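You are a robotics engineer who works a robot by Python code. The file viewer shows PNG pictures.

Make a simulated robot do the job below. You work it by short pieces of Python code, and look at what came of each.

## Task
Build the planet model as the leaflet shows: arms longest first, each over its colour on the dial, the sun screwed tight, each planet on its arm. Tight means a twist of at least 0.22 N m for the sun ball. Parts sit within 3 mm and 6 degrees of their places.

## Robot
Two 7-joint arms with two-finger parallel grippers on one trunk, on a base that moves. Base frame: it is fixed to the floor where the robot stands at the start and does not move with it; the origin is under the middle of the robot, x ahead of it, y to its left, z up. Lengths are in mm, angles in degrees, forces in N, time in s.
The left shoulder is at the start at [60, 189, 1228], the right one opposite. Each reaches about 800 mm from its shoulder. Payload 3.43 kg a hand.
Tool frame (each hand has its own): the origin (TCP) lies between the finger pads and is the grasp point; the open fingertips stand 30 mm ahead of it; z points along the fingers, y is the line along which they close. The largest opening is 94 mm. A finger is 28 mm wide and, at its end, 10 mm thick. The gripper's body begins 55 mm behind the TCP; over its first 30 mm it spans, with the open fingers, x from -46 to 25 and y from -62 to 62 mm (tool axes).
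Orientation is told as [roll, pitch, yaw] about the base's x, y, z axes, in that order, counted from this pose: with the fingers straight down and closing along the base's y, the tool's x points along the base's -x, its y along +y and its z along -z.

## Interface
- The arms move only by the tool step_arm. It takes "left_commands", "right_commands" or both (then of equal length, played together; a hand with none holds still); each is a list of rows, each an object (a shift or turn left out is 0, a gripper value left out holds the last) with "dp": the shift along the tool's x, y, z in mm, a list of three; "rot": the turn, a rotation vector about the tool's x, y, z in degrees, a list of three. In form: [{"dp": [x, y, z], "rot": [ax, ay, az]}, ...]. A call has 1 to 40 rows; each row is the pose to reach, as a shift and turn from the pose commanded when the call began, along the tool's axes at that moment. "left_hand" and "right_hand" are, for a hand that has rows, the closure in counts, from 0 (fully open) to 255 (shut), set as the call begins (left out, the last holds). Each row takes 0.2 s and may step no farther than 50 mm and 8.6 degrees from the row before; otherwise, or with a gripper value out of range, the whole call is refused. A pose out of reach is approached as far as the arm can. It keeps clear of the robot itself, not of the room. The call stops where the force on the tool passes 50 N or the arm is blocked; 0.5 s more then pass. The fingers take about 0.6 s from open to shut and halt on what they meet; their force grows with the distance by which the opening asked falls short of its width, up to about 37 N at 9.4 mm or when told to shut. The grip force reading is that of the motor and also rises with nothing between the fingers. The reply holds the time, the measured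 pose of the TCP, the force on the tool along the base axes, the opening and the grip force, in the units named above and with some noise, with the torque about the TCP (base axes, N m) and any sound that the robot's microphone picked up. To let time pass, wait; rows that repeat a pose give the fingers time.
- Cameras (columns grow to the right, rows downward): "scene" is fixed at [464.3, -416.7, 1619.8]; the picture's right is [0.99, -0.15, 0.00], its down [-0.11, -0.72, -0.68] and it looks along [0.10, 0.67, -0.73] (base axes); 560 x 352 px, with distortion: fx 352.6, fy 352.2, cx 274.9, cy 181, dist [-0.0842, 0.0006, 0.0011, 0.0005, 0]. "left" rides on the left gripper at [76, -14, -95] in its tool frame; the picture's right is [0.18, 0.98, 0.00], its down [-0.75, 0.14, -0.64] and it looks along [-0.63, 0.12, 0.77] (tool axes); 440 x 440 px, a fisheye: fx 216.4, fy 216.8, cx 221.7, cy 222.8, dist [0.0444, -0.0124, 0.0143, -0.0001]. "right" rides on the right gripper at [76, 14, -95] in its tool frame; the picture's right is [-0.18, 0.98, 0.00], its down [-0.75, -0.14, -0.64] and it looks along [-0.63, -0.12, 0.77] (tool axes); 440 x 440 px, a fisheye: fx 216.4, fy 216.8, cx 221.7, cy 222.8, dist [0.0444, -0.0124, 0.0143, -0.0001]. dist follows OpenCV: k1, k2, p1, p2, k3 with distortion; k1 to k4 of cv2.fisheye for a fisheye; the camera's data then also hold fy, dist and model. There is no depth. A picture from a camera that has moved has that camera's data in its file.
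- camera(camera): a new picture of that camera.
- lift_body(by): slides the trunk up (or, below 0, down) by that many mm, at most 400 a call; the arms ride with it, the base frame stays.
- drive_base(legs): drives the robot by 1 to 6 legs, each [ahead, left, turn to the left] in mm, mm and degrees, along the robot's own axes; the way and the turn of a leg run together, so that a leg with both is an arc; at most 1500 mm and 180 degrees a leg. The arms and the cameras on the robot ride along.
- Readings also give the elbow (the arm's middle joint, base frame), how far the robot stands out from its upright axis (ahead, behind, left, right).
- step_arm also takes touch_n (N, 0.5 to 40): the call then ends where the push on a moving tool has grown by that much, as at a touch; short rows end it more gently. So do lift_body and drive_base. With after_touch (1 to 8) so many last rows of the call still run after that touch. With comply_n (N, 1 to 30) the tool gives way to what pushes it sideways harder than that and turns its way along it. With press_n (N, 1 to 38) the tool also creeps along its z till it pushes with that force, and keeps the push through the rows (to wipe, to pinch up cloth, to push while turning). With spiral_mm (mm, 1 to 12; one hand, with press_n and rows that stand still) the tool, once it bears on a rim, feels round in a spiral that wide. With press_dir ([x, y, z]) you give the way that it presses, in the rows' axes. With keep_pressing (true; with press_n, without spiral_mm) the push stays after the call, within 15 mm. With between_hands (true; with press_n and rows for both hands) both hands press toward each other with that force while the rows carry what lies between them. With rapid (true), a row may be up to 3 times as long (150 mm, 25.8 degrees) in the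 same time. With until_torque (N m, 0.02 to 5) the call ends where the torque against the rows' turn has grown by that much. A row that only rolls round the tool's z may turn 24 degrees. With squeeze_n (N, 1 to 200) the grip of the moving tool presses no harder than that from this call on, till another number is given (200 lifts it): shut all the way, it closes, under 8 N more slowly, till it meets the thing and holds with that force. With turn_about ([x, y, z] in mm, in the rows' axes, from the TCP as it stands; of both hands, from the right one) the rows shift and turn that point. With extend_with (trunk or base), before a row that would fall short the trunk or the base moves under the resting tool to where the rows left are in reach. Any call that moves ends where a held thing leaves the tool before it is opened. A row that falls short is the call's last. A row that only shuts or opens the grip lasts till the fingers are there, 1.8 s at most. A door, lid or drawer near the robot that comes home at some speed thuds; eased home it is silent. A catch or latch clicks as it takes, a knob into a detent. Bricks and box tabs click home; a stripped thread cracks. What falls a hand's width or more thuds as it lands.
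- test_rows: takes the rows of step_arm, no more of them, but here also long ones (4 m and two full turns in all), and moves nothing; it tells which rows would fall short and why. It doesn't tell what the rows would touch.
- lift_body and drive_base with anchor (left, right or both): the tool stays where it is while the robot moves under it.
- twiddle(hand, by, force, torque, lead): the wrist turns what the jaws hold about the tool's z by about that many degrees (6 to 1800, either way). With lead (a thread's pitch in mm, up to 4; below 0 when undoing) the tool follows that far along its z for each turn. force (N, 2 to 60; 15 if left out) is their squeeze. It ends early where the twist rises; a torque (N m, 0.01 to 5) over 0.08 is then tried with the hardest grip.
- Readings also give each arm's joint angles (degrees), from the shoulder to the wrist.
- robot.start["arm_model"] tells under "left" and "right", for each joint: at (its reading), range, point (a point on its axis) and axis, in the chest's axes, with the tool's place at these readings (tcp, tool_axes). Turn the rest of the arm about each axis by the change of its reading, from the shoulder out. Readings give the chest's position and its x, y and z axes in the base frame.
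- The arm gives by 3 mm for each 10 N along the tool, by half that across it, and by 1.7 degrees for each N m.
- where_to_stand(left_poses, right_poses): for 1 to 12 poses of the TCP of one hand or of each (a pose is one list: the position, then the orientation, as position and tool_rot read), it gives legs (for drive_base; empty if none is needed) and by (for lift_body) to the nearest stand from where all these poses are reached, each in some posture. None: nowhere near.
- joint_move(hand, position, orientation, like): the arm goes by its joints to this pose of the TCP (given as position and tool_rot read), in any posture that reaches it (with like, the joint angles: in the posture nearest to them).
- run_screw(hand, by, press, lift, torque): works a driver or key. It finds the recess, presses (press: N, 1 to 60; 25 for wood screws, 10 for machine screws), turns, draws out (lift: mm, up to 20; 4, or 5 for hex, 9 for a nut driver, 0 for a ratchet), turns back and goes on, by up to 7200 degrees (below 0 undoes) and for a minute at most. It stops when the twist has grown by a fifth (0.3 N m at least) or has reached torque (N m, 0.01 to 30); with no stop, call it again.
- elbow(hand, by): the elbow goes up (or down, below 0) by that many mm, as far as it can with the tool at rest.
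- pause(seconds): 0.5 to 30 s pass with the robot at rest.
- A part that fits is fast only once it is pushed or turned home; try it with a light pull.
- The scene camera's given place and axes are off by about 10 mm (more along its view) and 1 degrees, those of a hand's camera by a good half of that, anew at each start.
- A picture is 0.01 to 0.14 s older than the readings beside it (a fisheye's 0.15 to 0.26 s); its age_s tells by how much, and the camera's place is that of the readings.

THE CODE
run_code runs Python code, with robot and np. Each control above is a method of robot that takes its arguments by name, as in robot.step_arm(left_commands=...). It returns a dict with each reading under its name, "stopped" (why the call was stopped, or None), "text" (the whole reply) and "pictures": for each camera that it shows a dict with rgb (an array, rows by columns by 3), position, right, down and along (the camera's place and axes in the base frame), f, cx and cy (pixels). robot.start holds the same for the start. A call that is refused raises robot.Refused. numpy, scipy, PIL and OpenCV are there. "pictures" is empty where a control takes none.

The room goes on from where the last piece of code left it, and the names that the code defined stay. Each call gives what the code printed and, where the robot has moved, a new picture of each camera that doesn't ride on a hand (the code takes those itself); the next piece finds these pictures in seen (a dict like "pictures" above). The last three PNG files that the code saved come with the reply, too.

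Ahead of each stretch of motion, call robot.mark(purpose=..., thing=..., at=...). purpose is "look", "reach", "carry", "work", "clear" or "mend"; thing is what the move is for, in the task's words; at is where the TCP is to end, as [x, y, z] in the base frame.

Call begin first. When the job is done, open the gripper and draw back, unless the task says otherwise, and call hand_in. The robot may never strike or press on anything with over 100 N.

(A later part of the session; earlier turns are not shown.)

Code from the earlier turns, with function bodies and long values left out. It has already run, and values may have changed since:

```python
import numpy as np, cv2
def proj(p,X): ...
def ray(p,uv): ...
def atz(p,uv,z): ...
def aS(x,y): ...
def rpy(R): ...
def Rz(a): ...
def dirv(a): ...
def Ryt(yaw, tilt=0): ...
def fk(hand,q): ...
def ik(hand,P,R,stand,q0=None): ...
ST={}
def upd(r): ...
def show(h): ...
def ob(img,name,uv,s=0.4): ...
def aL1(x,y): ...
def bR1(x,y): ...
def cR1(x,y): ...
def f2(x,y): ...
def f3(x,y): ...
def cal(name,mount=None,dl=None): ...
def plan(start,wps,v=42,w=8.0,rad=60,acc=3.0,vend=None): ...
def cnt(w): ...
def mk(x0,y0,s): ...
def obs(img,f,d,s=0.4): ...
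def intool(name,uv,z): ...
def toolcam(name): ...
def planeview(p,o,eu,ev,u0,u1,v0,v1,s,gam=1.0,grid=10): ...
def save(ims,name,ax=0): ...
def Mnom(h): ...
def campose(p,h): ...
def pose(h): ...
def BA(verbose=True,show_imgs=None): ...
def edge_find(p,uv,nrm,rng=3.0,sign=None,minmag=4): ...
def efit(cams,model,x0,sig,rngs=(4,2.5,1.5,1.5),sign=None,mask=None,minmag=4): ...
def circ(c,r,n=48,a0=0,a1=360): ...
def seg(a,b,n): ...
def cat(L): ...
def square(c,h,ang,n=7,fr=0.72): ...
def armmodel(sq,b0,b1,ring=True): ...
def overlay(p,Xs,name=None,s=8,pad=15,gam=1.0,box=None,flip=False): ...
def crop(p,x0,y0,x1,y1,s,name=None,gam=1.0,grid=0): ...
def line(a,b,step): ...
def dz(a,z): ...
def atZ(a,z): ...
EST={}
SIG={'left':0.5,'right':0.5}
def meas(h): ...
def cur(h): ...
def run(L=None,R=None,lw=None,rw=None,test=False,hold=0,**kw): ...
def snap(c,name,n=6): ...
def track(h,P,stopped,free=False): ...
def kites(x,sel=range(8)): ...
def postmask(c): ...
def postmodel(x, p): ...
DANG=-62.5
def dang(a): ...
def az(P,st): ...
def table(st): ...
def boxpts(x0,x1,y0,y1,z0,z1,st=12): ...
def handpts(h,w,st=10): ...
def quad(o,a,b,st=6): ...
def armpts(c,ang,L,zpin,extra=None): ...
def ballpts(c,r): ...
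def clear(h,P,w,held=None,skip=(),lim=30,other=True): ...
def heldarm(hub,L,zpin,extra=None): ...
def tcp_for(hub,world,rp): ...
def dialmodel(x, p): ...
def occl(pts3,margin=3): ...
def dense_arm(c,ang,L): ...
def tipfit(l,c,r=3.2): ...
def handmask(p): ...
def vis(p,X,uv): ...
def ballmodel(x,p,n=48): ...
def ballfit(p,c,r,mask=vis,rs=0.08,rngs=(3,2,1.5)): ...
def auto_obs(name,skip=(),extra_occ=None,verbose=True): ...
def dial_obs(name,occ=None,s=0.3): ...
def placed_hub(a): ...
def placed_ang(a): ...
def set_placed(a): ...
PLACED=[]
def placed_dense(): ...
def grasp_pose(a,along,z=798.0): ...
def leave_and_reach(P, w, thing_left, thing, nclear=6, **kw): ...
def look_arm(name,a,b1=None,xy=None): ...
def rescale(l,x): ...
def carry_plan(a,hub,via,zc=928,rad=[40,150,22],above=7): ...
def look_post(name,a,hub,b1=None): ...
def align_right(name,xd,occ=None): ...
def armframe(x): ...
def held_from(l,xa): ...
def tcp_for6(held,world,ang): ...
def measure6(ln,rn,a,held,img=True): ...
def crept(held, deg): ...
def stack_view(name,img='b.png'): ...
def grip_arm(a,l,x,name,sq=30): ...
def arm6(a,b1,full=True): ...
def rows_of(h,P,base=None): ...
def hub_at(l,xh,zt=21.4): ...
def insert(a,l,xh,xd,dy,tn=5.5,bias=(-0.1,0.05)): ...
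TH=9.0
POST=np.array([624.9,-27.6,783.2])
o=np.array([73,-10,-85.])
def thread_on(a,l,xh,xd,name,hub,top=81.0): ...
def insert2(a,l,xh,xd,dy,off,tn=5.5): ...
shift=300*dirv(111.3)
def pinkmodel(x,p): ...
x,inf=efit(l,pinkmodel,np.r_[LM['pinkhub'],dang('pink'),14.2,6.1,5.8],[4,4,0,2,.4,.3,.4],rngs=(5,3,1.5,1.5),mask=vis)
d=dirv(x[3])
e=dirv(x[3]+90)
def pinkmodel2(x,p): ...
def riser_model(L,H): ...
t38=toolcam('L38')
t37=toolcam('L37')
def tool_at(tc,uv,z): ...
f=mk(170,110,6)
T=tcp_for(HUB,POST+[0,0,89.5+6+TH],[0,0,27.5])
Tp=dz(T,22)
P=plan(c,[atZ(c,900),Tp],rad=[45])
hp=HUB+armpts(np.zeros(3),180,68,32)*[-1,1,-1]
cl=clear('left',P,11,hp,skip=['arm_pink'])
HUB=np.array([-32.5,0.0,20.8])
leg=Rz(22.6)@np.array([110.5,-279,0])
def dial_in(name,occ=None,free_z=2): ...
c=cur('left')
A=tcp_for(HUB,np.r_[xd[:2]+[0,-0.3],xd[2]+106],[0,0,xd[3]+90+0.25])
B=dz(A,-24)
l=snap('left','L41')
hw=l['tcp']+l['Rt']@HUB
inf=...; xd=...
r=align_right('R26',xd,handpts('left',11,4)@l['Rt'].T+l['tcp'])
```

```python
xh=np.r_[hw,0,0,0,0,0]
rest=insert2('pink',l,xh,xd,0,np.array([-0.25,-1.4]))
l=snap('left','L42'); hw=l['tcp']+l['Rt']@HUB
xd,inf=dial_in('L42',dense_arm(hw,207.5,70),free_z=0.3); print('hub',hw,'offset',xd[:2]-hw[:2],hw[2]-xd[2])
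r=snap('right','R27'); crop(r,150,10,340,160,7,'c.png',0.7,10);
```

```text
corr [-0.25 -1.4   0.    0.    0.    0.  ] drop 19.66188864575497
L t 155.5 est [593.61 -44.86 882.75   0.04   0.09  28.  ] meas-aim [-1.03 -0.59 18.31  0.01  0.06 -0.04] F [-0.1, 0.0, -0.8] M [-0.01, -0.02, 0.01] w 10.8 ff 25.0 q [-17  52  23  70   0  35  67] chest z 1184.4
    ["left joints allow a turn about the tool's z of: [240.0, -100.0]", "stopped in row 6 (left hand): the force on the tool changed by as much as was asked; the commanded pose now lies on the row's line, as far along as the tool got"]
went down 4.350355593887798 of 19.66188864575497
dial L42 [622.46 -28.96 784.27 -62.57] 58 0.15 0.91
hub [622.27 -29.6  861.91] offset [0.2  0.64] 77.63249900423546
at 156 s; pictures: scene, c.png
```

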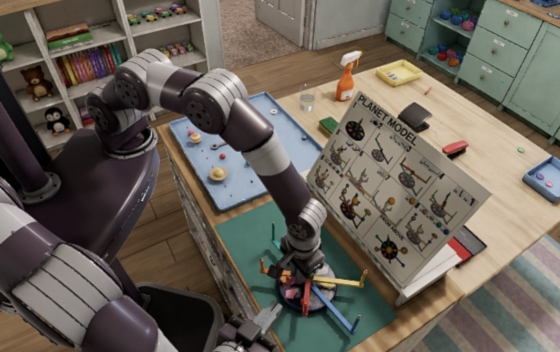

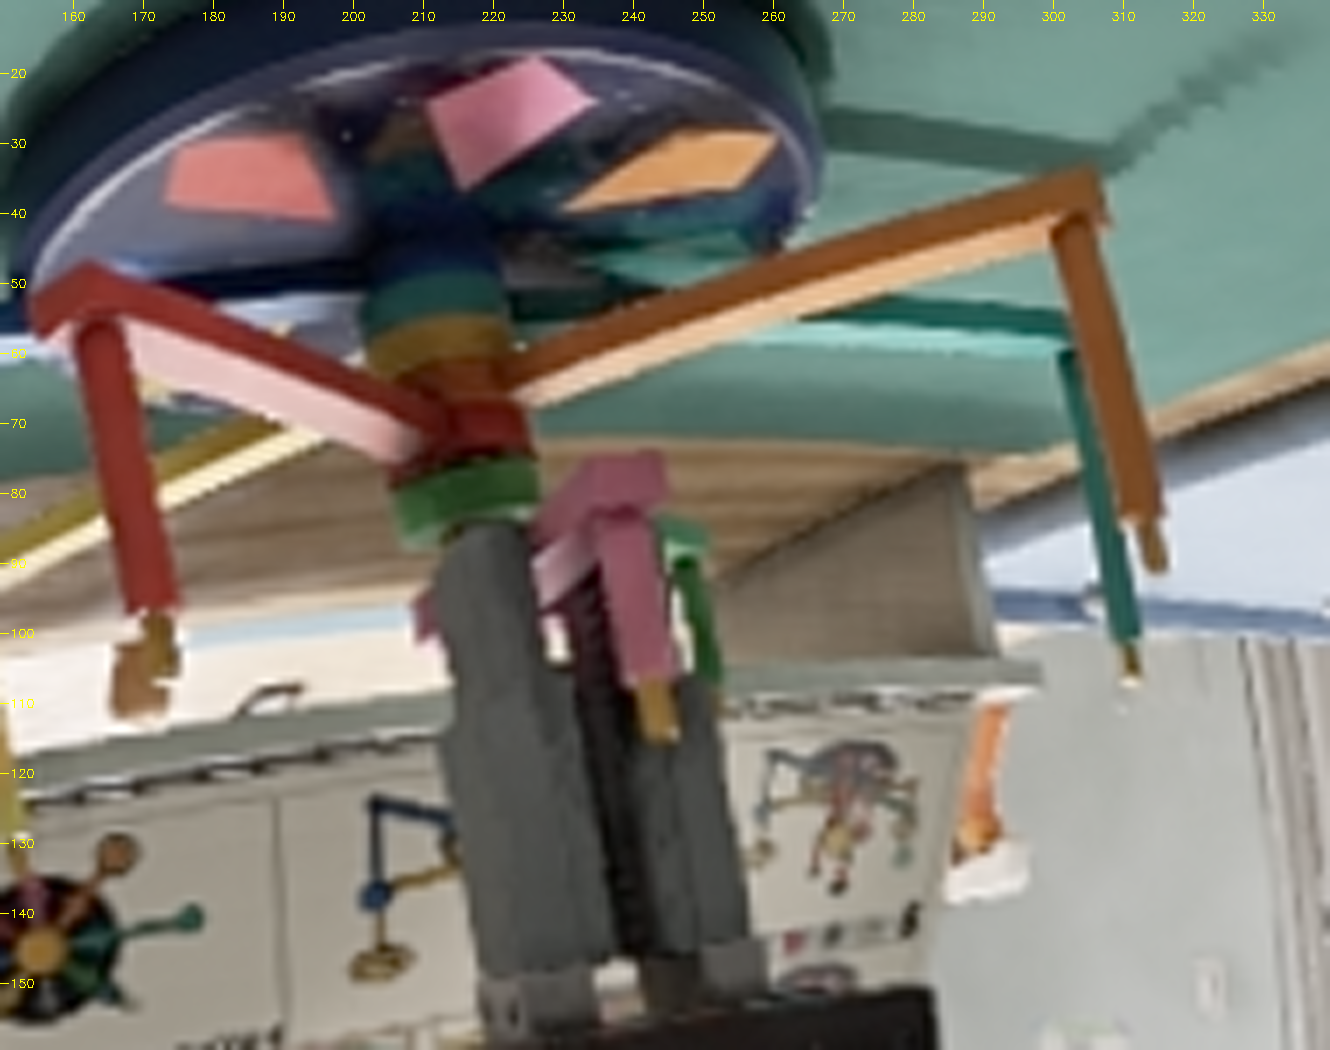

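```python
xh=np.r_[hw,0,0,0,0,0]
rest=insert2('pink',l,xh,xd,0,np.array([0.2,0.5]),tn=6.5)
l=snap('left','L43'); hw=l['tcp']+l['Rt']@HUB
xd,inf=dial_in('L43',dense_arm(hw,207.5,70),free_z=0.3); print('hub',hw,'offset',xd[:2]-hw[:2],hw[2]-xd[2])
r=snap('right','R28'); crop(r,150,10,340,160,7,'c.png',0.7,10);
```

```text
corr [0.2 0.5 0.  0.  0.  0. ] drop 14.632499004235456
L t 157.1 est [594.01 -44.55 880.36   0.11  -0.04  28.04] meas-aim [ 0.64 -0.6  15.24  0.17 -0.32  0.09] F [0.8, 2.3, -1.8] M [0.05, 0.01, 0.0] w 10.8 ff 24.6 q [-17  53  23  69   0  35  68] chest z 1184.4
    ["left joints allow a turn about the tool's z of: [240.0, -100.0]", "stopped in row 5 (left hand): the force on the tool changed by as much as was asked; the commanded pose now lies on the row's line, as far along as the tool got"]
went down 2.395973636172812 of 14.632499004235456
dial L43 [622.46 -29.42 783.85 -62.68] 63 0.13 0.92
hub [622.69 -29.23 859.58] offset [-0.23 -0.19] 75.73377796122804
at 157 s; pictures: scene, c.png
```

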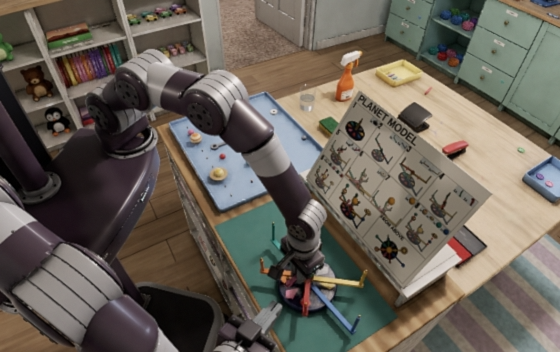

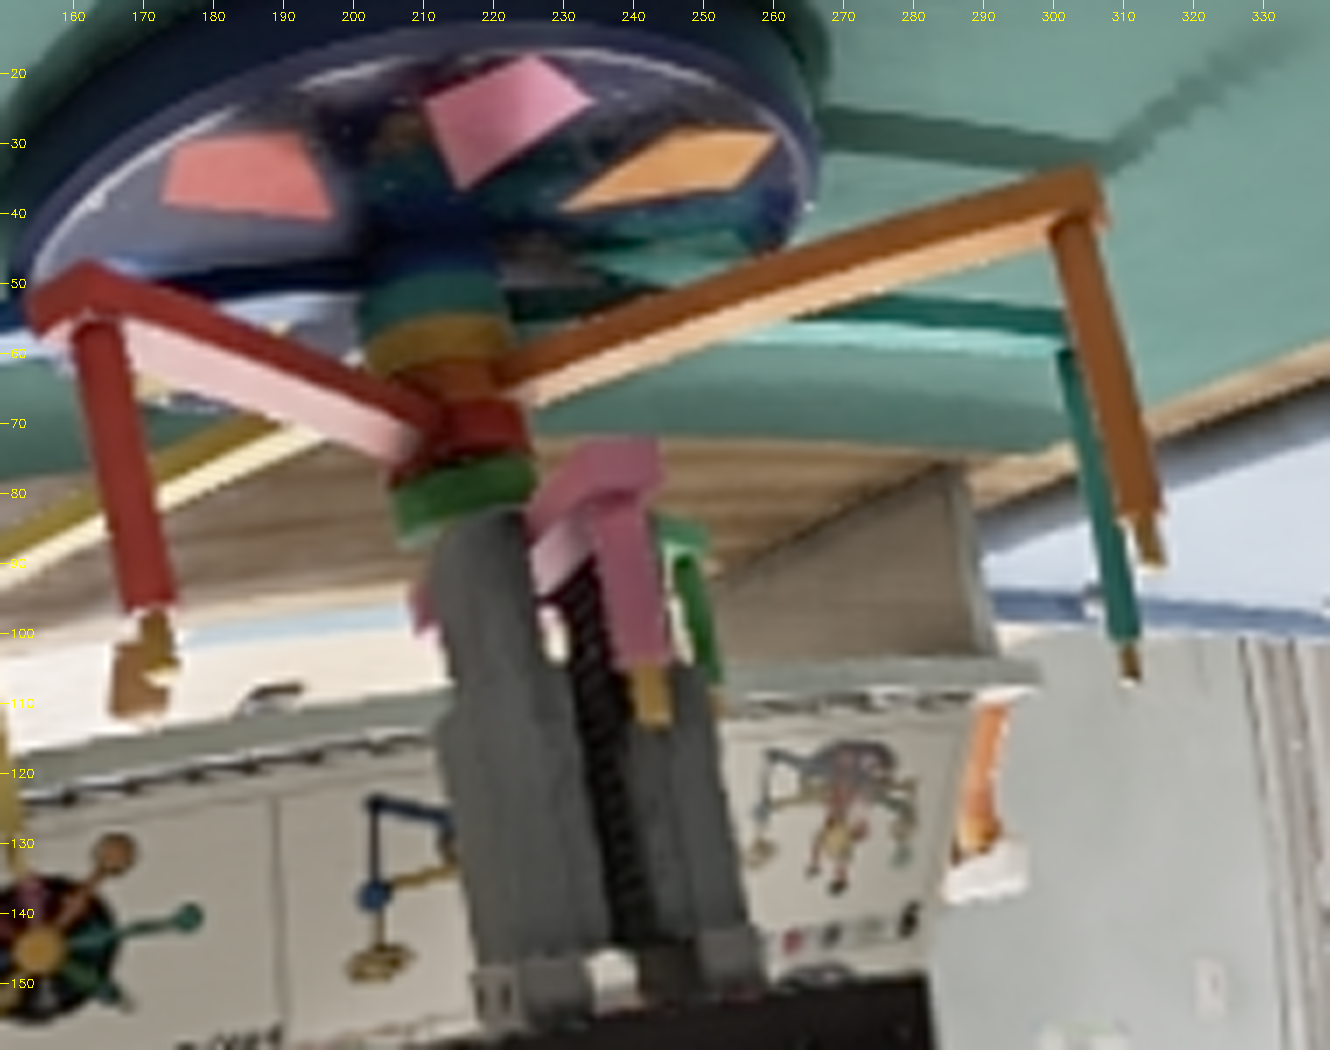

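```python
xh=np.r_[hw,0,0,0,0,0]
rest=insert2('pink',l,xh,xd,0,np.array([0.2,0.45]),tn=7)
l=snap('left','L44'); hw=l['tcp']+l['Rt']@HUB
xd,inf=dial_in('L44',dense_arm(hw,207.5,70),free_z=0.3); print('hub',hw,'offset',xd[:2]-hw[:2],hw[2]-xd[2])
r=snap('right','R29'); crop(r,150,10,340,160,7,'c.png',0.7,10);
```

```text
corr [0.2  0.45 0.   0.   0.   0.  ] drop 12.733777961228043
L t 158.8 est [594.23 -44.27 864.88   0.11  -0.13  28.05] meas-aim [ 0.09 -0.66  1.   -0.   -0.3   0.04] F [1.3, 0.5, 1.4] M [0.05, -0.07, -0.02] w 10.8 ff 24.7 q [-17  55  23  68  -1  34  68] chest z 1184.6
    ["left joints allow a turn about the tool's z of: [240.0, -100.0]"]
went down 15.48083025483902 of 12.733777961228043
dial L44 [622.6  -29.08 781.27 -62.61] 66 0.16 0.89
hub [622.94 -28.93 844.15] offset [-0.34 -0.15] 62.88296603378842
at 159 s; pictures: scene, c.png
```

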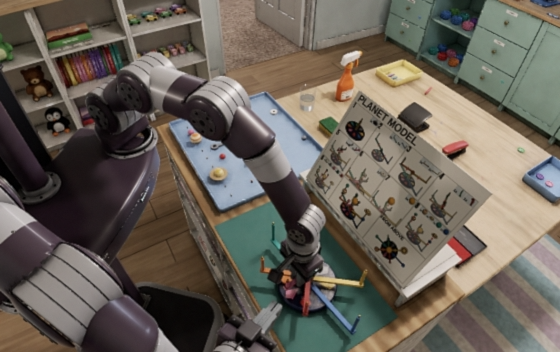

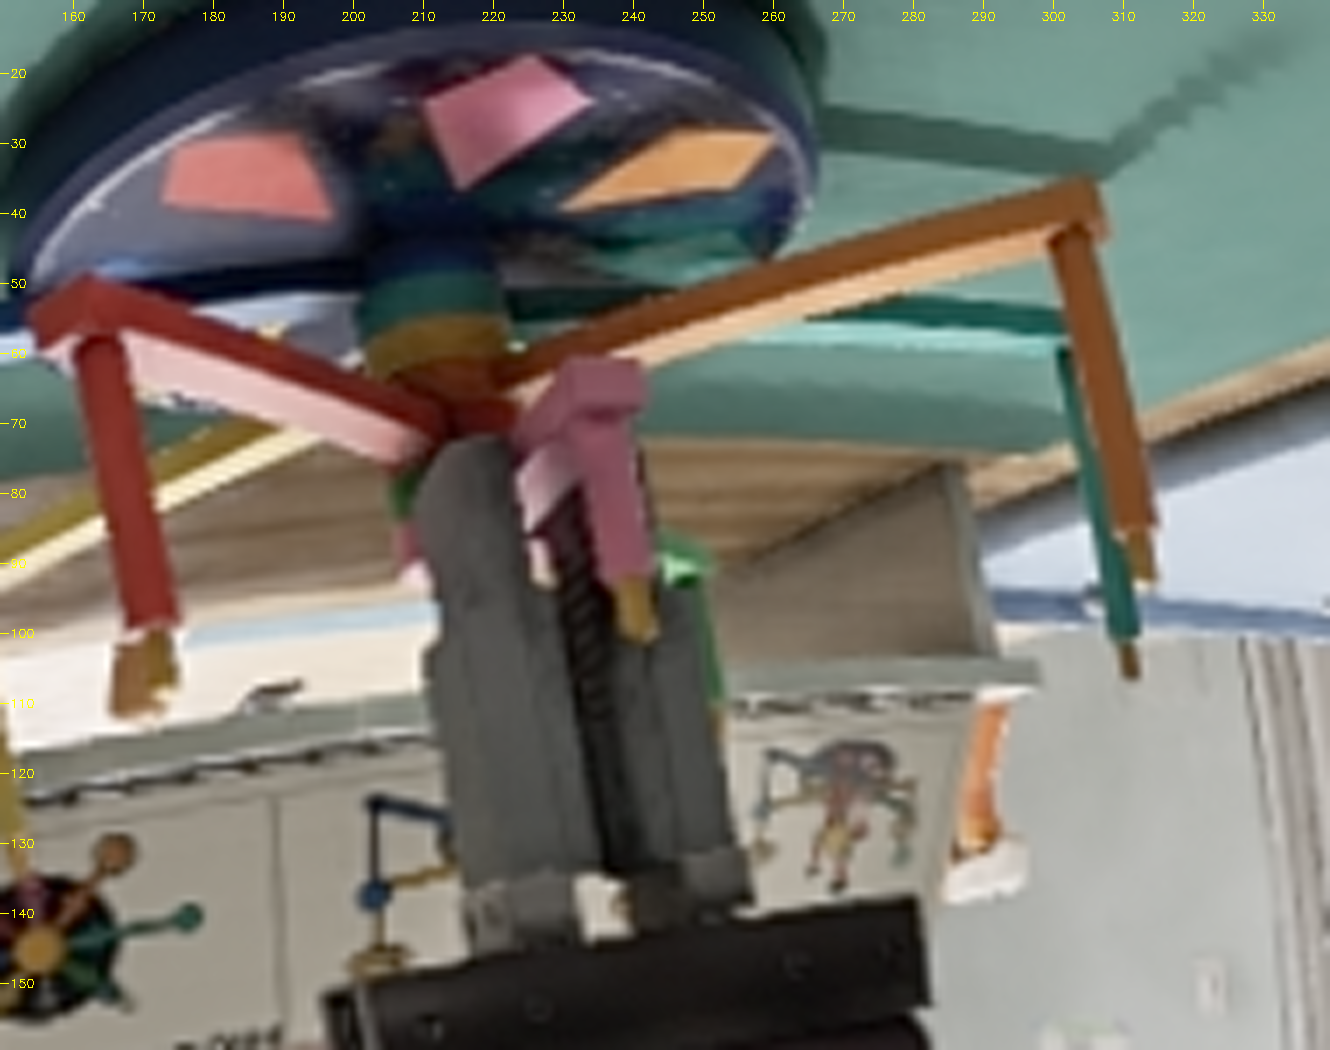

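```python
POST=np.array([622.6,-29.1,783.0]); STAND=(101,104,-22.2,1184.5)
set_placed('pink'); PL_=list(PLACED); PLACED.clear()
for a in PL_: set_placed(a)
G=grasp_pose('grey',32,803); G[:2]+=[-1.2,-0.7]; c=cur('left'); U=atZ(c,928); U[3:5]=0
P=plan(c,[U,[540,240,930,0,0,24],atZ(G,880),G],rad=[30,150,45])
cl=clear('left',P,26); r=run(P,test=True); print(G)
if min(v[0] for v in cl.values())>3 and 'every row' in r['text']:
    leave_and_reach(P,26,'pink arm','grey arm')
    l,x=look_arm('L45','grey'); crop(l,0,0,440,310,3,'a.png',1.1,20)
    r=stack_view('R30')
```

```text
clearance 21 rows {'post': (15.7, 1), 'arm_teal': (22.9, 6), 'arm_yel': (29.5, 1), 'arm_or': (21.1, 1), 'arm_red': (13.3, 1), 'arm_green': (8.5, 1), 'arm_pink': (7.2, 1), 'arm_grey': (7.3, 21), 'right': (16.5, 1)}
21 rows every row is in reach
[440.39 560.95 803.     0.     0.    21.01]
L t 159.5 est [594.18 -44.55 864.94   0.19  -0.11  28.05] meas-aim [-0.27 -1.39  0.29  0.29  0.08 -0.01] F [-0.8, 0.0, -0.4] M [0.01, 0.0, -0.03] w 25.9 ff 0.1 q [-17  55  23  68   0  35  68] chest z 1184.5
    ['left_mean force: [0.45, 0.71, 1.32]', 'right_mean force: [0.06, -0.02, -0.03]', "left joints allow a turn about the tool's z of: [240.0, -100.0]"]
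L t 164.7 est [441.69 559.66 802.02  -0.07   0.1   20.96] meas-aim [ 1.4  -1.39 -1.05 -0.11  0.17 -0.08] F [0.3, -0.3, -0.7] M [0.02, 0.01, 0.02] w 25.9 ff 0.0 q [ 77  49  38  81   0  12 -34] chest z 1183.9
    ["left joints allow a turn about the tool's z of: [130.0, -200.0]"]
grey [410.8  549.85 775.56  20.7   14.16   6.29   5.9   -0.7 ] 61 0.14 0.97 in tool [32.31  1.92 26.52]
dial R [623.17 -27.11 784.14 -62.39] 81 0.1
at 165 s; pictures: scene, a.png, b.png
```

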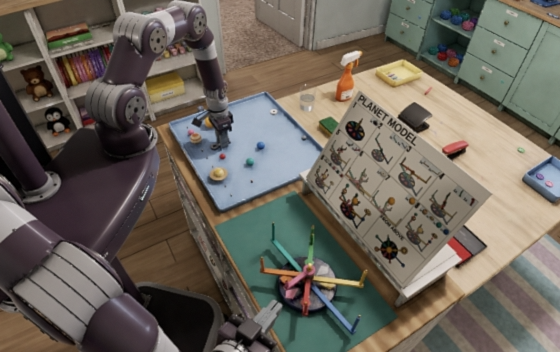

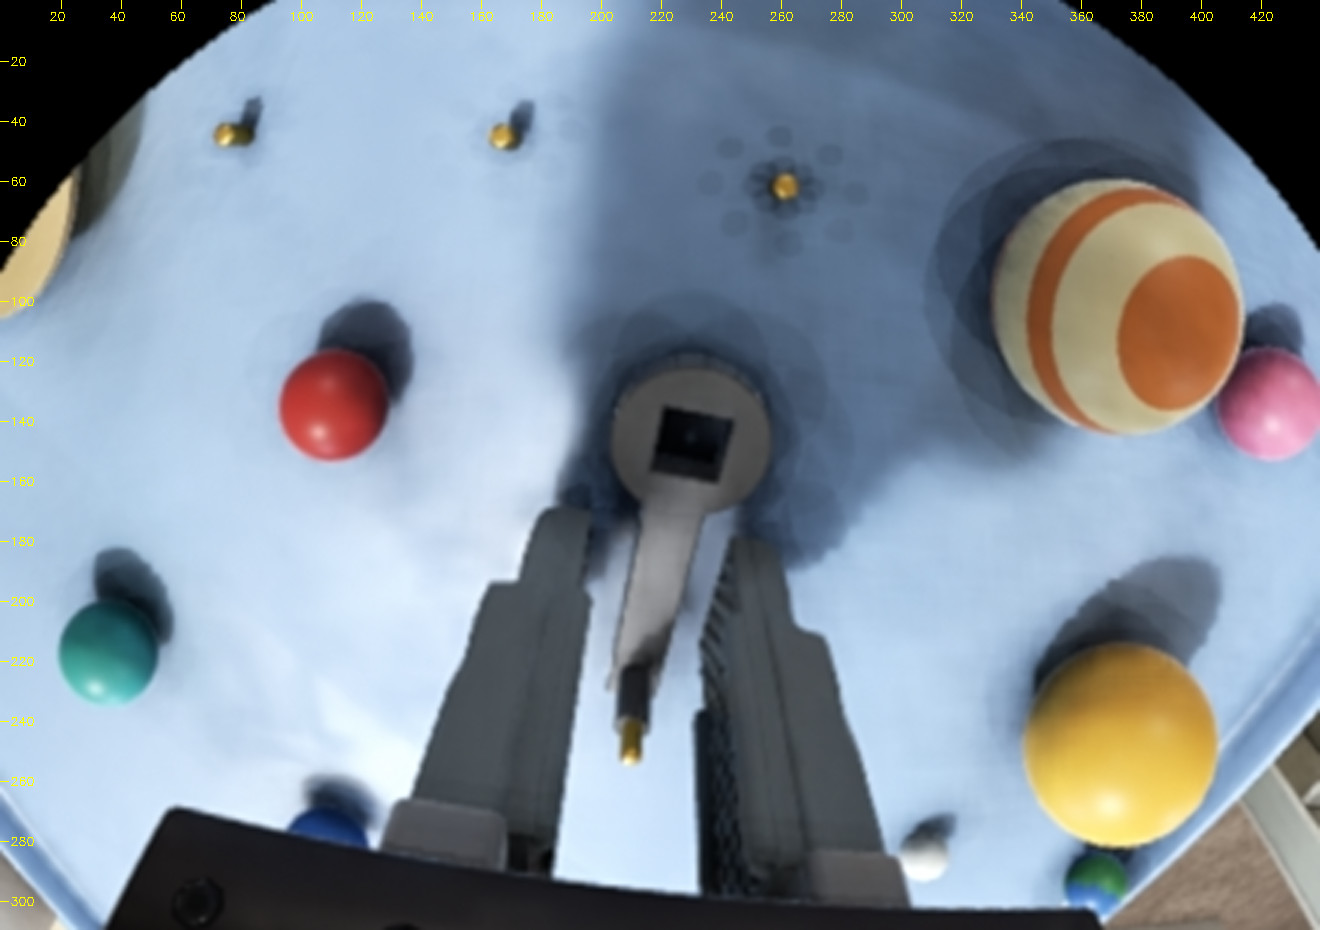

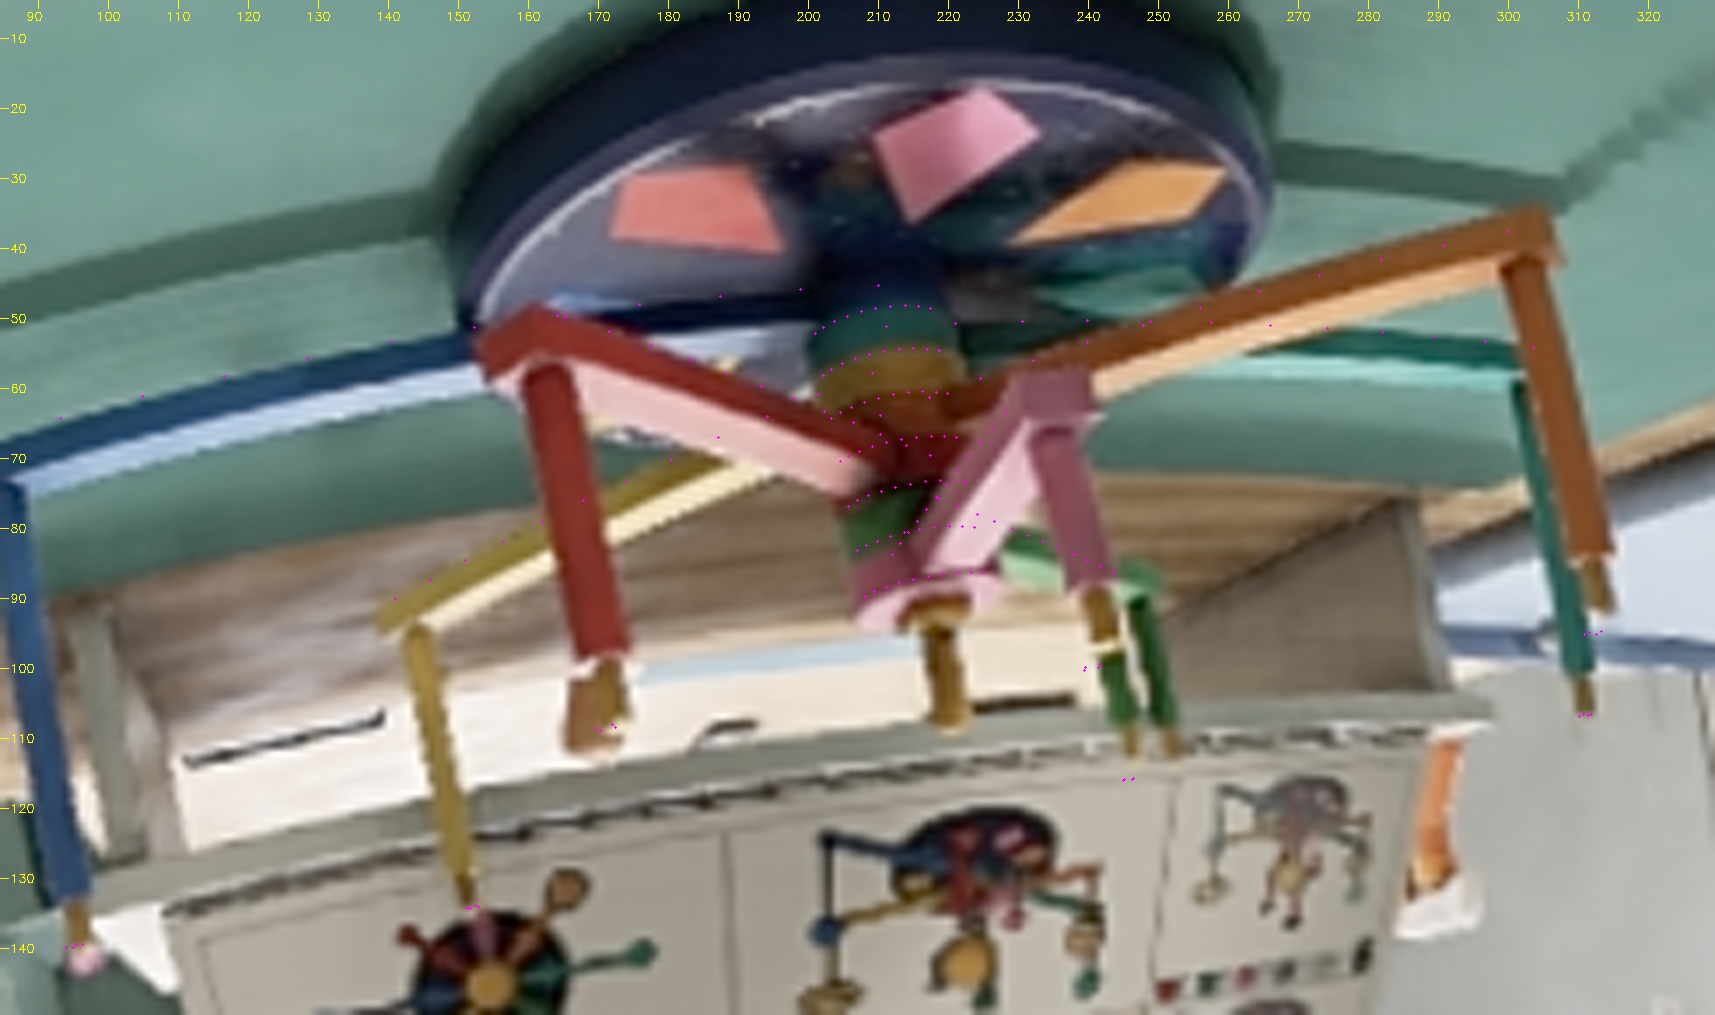

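```python
x[3]=21.0
l,HUB=grip_arm('grey',l,x,'L46')
HUB=o+(HUB-o)*(20.9-o[2])/(HUB[2]-o[2]); print(HUB)
c=cur('left'); T=tcp_for(HUB,POST+[0.3,0.3,89.5+6+TH],[0,0,27.6])
P=plan(c,[atZ(c,895),[530,280,940,0,0,24],dz(T,26),T],rad=[40,150,22])
cl=clear('left',P,11,heldarm(HUB,55,24),skip=['arm_grey']); r=run(P,test=True)
if min(v[0] for v in cl.values())>8 and 'every row' in r['text'] and 9<ST['left_width']<12:
    robot.mark(purpose='carry',thing='grey arm',at=[float(P[-1][0]),float(P[-1][1]),876])
    run(P)
    l,xh,xd,dy=look_post('L47','grey',HUB)
    r=snap('right','R31'); crop(r,130,10,370,220,5,'c.png',0.7,10)
```

```text
scaled hub in tool [32.51  1.86 25.96]
corr [-0.66  1.73  0.    0.07 -0.1   0.04] expected touch 796.8912185384238
L t 166.3 est [440.79 561.69 796.39  -0.04   0.08  20.99] meas-aim [-0.48  0.61  3.5  -0.09  0.2  -0.04] F [0.5, -0.2, 1.7] M [0.05, 0.04, 0.03] w 26.2 ff 0.1 q [ 78  50  38  80   0  12 -34] chest z 1183.9
    ["left joints allow a turn about the tool's z of: [130.0, -200.0]", "stopped in row 5 (left hand): the force on the tool changed by as much as was asked; the commanded pose now lies on the row's line, as far along as the tool got"]
L t 167.2 est [440.93 562.   796.31  -0.13   0.06  21.01] meas-aim [ 0.42  0.93 -0.26 -0.32 -0.06  0.08] F [-0.2, -1.7, 2.0] M [-0.1, 0.12, -0.02] w 11.0 ff 25.6 q [ 78  50  38  80   2  12 -36] chest z 1183.9
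    ['left_mean force: [-0.17, 0.26, 0.59]', 'right_mean force: [0.12, 0.05, -0.01]', "left joints allow a turn about the tool's z of: [130.0, -200.0]"]
[411.73 550.76 774.71  20.94  14.2    6.3    5.9   -0.7 ] 0.13 0.92 hub in tool [31.26  0.02 21.64] scaled [31.55 -0.05 20.89] yaw off -0.07002472865218579
[31.55 -0.05 20.9 ]
clearance 21 rows {'post': (11.7, 21)}
21 rows every row is in reach
L t 172.2 est [650.23 -14.27 908.23   0.03  -0.12  27.5 ] meas-aim [-0.65 -0.14 -0.18  0.05 -0.19 -0.17] F [0.8, -0.1, 0.6] M [0.01, -0.02, 0.0] w 10.9 ff 25.1 q [-10  54  20  63   0  43  60] chest z 1184.8
    ["left joints allow a turn about the tool's z of: [230.0, -110.0]"]
hub [622.15 -28.83 887.27  27.39  14.32   6.28   5.9   -0.7 ] 0.28 0.72 in tool [31.68  0.03 20.9 ]
dial [623.51 -28.94 784.06 -62.36] 50 0.13 0.94
offset [ 1.37 -0.11] yaw 0.25 hub top over dial 103.21
at 172 s; pictures: scene, a.png, b.png, c.png
```

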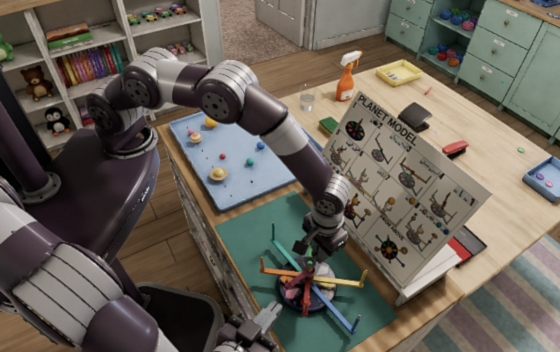

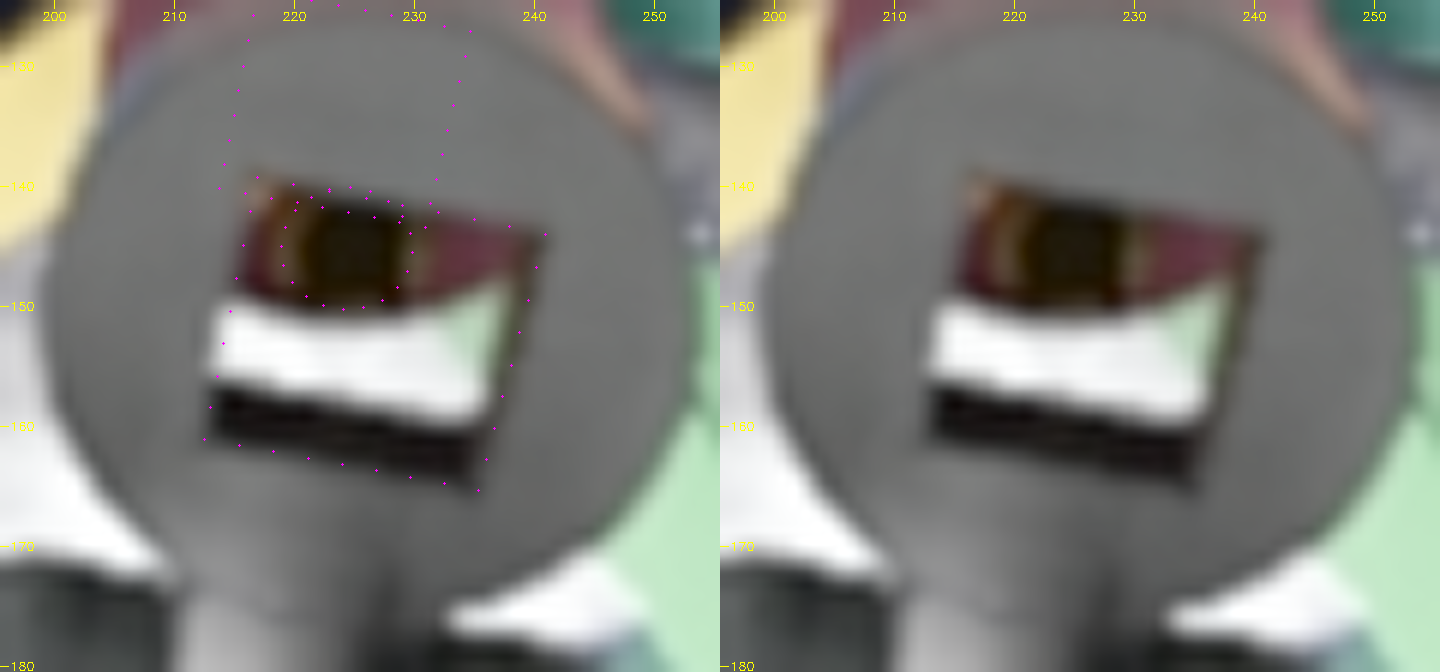

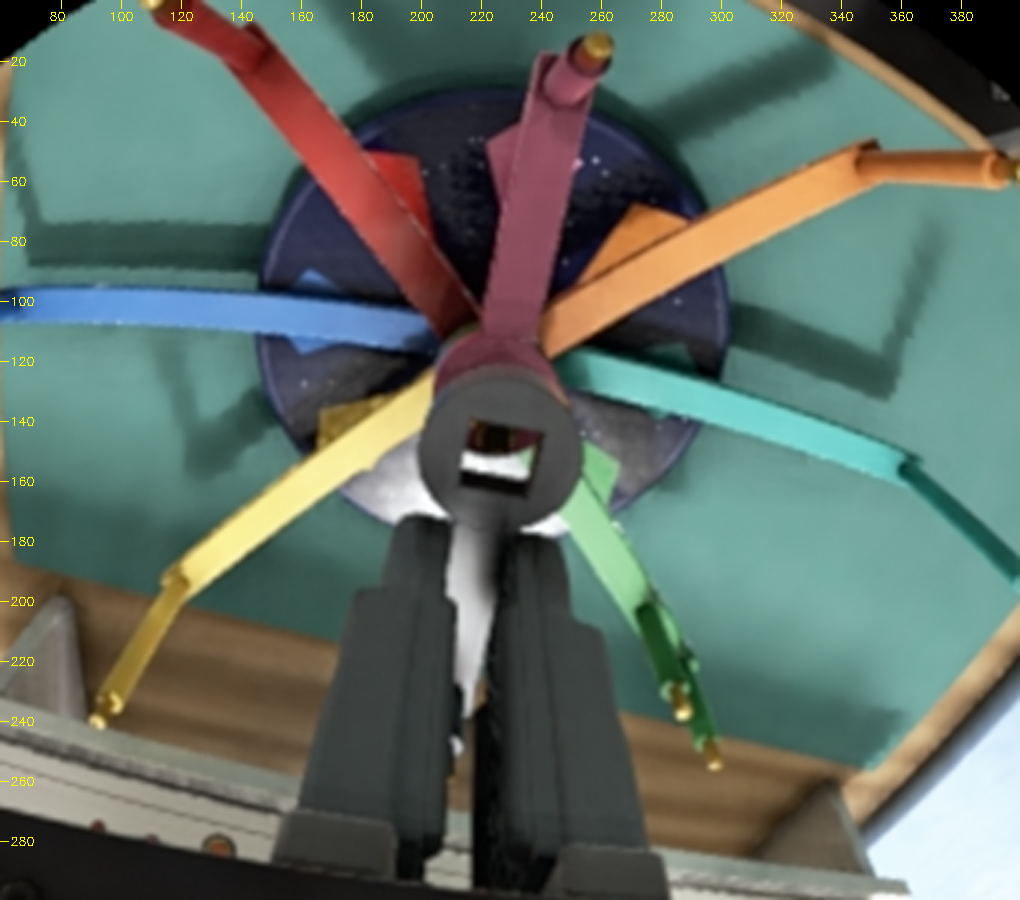

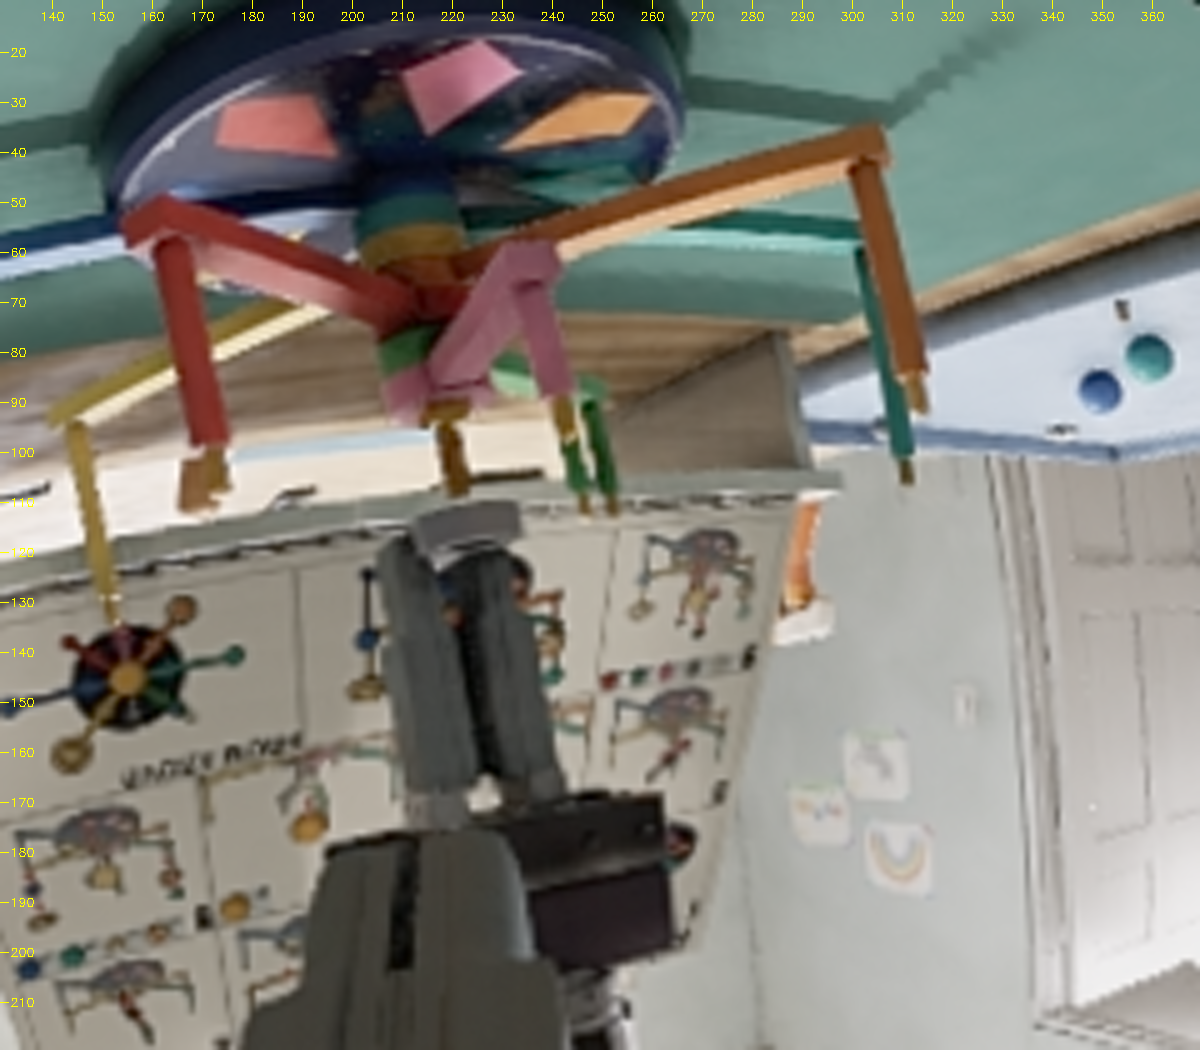

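```python
l,xh,xd,off=thread_on('grey',l,xh,xd,'L48',HUB); print(off)
if np.linalg.norm(off)<1.6:
    rest=insert2('grey',l,xh,xd,0,off*0.85,tn=7)
    l=snap('left','L49'); hw=l['tcp']+l['Rt']@HUB
    xd,inf=dial_in('L49',dense_arm(hw,27.5,55),free_z=0.5); print('hub',hw,'offset',xd[:2]-hw[:2],hw[2]-xd[2])
    crop(l,170,100,290,220,8,'b.png',0.7,10)
r=snap('right','R32'); crop(r,150,10,340,160,7,'c.png',0.7,10);
```

```text
L t 173.3 est [651.73 -14.61 885.63   0.04  -0.13  27.47] meas-aim [ 0.26  0.14 -0.8   0.01 -0.03 -0.1 ] F [-0.8, 0.5, -0.1] M [-0.02, -0.02, -0.02] w 10.9 ff 25.0 q [-10  57  20  61   0  41  60] chest z 1184.8
    ["left joints allow a turn about the tool's z of: [230.0, -110.0]"]
hub [623.52 -29.12 864.66  27.51  14.34   6.32   5.9   -0.7 ] 0.21 0.74 in tool [31.77  0.12 20.9 ]
dial [624.13 -29.62 782.36 -62.43] 57 0.15 0.95
offset [ 0.61 -0.5 ] yaw 0.06 hub top over dial 82.3
tip (array([624.  , -29.31, 871.86,   2.9 ]), 0.16, 0.81) [ 0.48 -0.19]
[ 0.56 -0.38]
corr [ 0.47 -0.32  0.    0.    0.    0.  ] drop 10.29995943520521
L t 175.4 est [652.29 -14.79 875.05   0.02  -0.13  27.44] meas-aim [ 0.23  0.38  2.72 -0.04 -0.01 -0.07] F [-0.4, -0.7, 0.7] M [-0.01, 0.06, -0.01] w 10.9 ff 25.2 q [-10  59  20  60   0  41  60] chest z 1184.7
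    ["left joints allow a turn about the tool's z of: [230.0, -110.0]", "stopped in row 6 (left hand): the force on the tool changed by as much as was asked; the commanded pose now lies on the row's line, as far along as the tool got"]
went down 10.579940794099912 of 10.29995943520521
dial L49 [624.07 -29.36 783.43 -62.47] 60 0.15 0.92
hub [624.35 -29.35 854.08] offset [-0.28 -0.02] 70.6520668320859
at 175 s; pictures: scene, a.png, b.png, c.png
```

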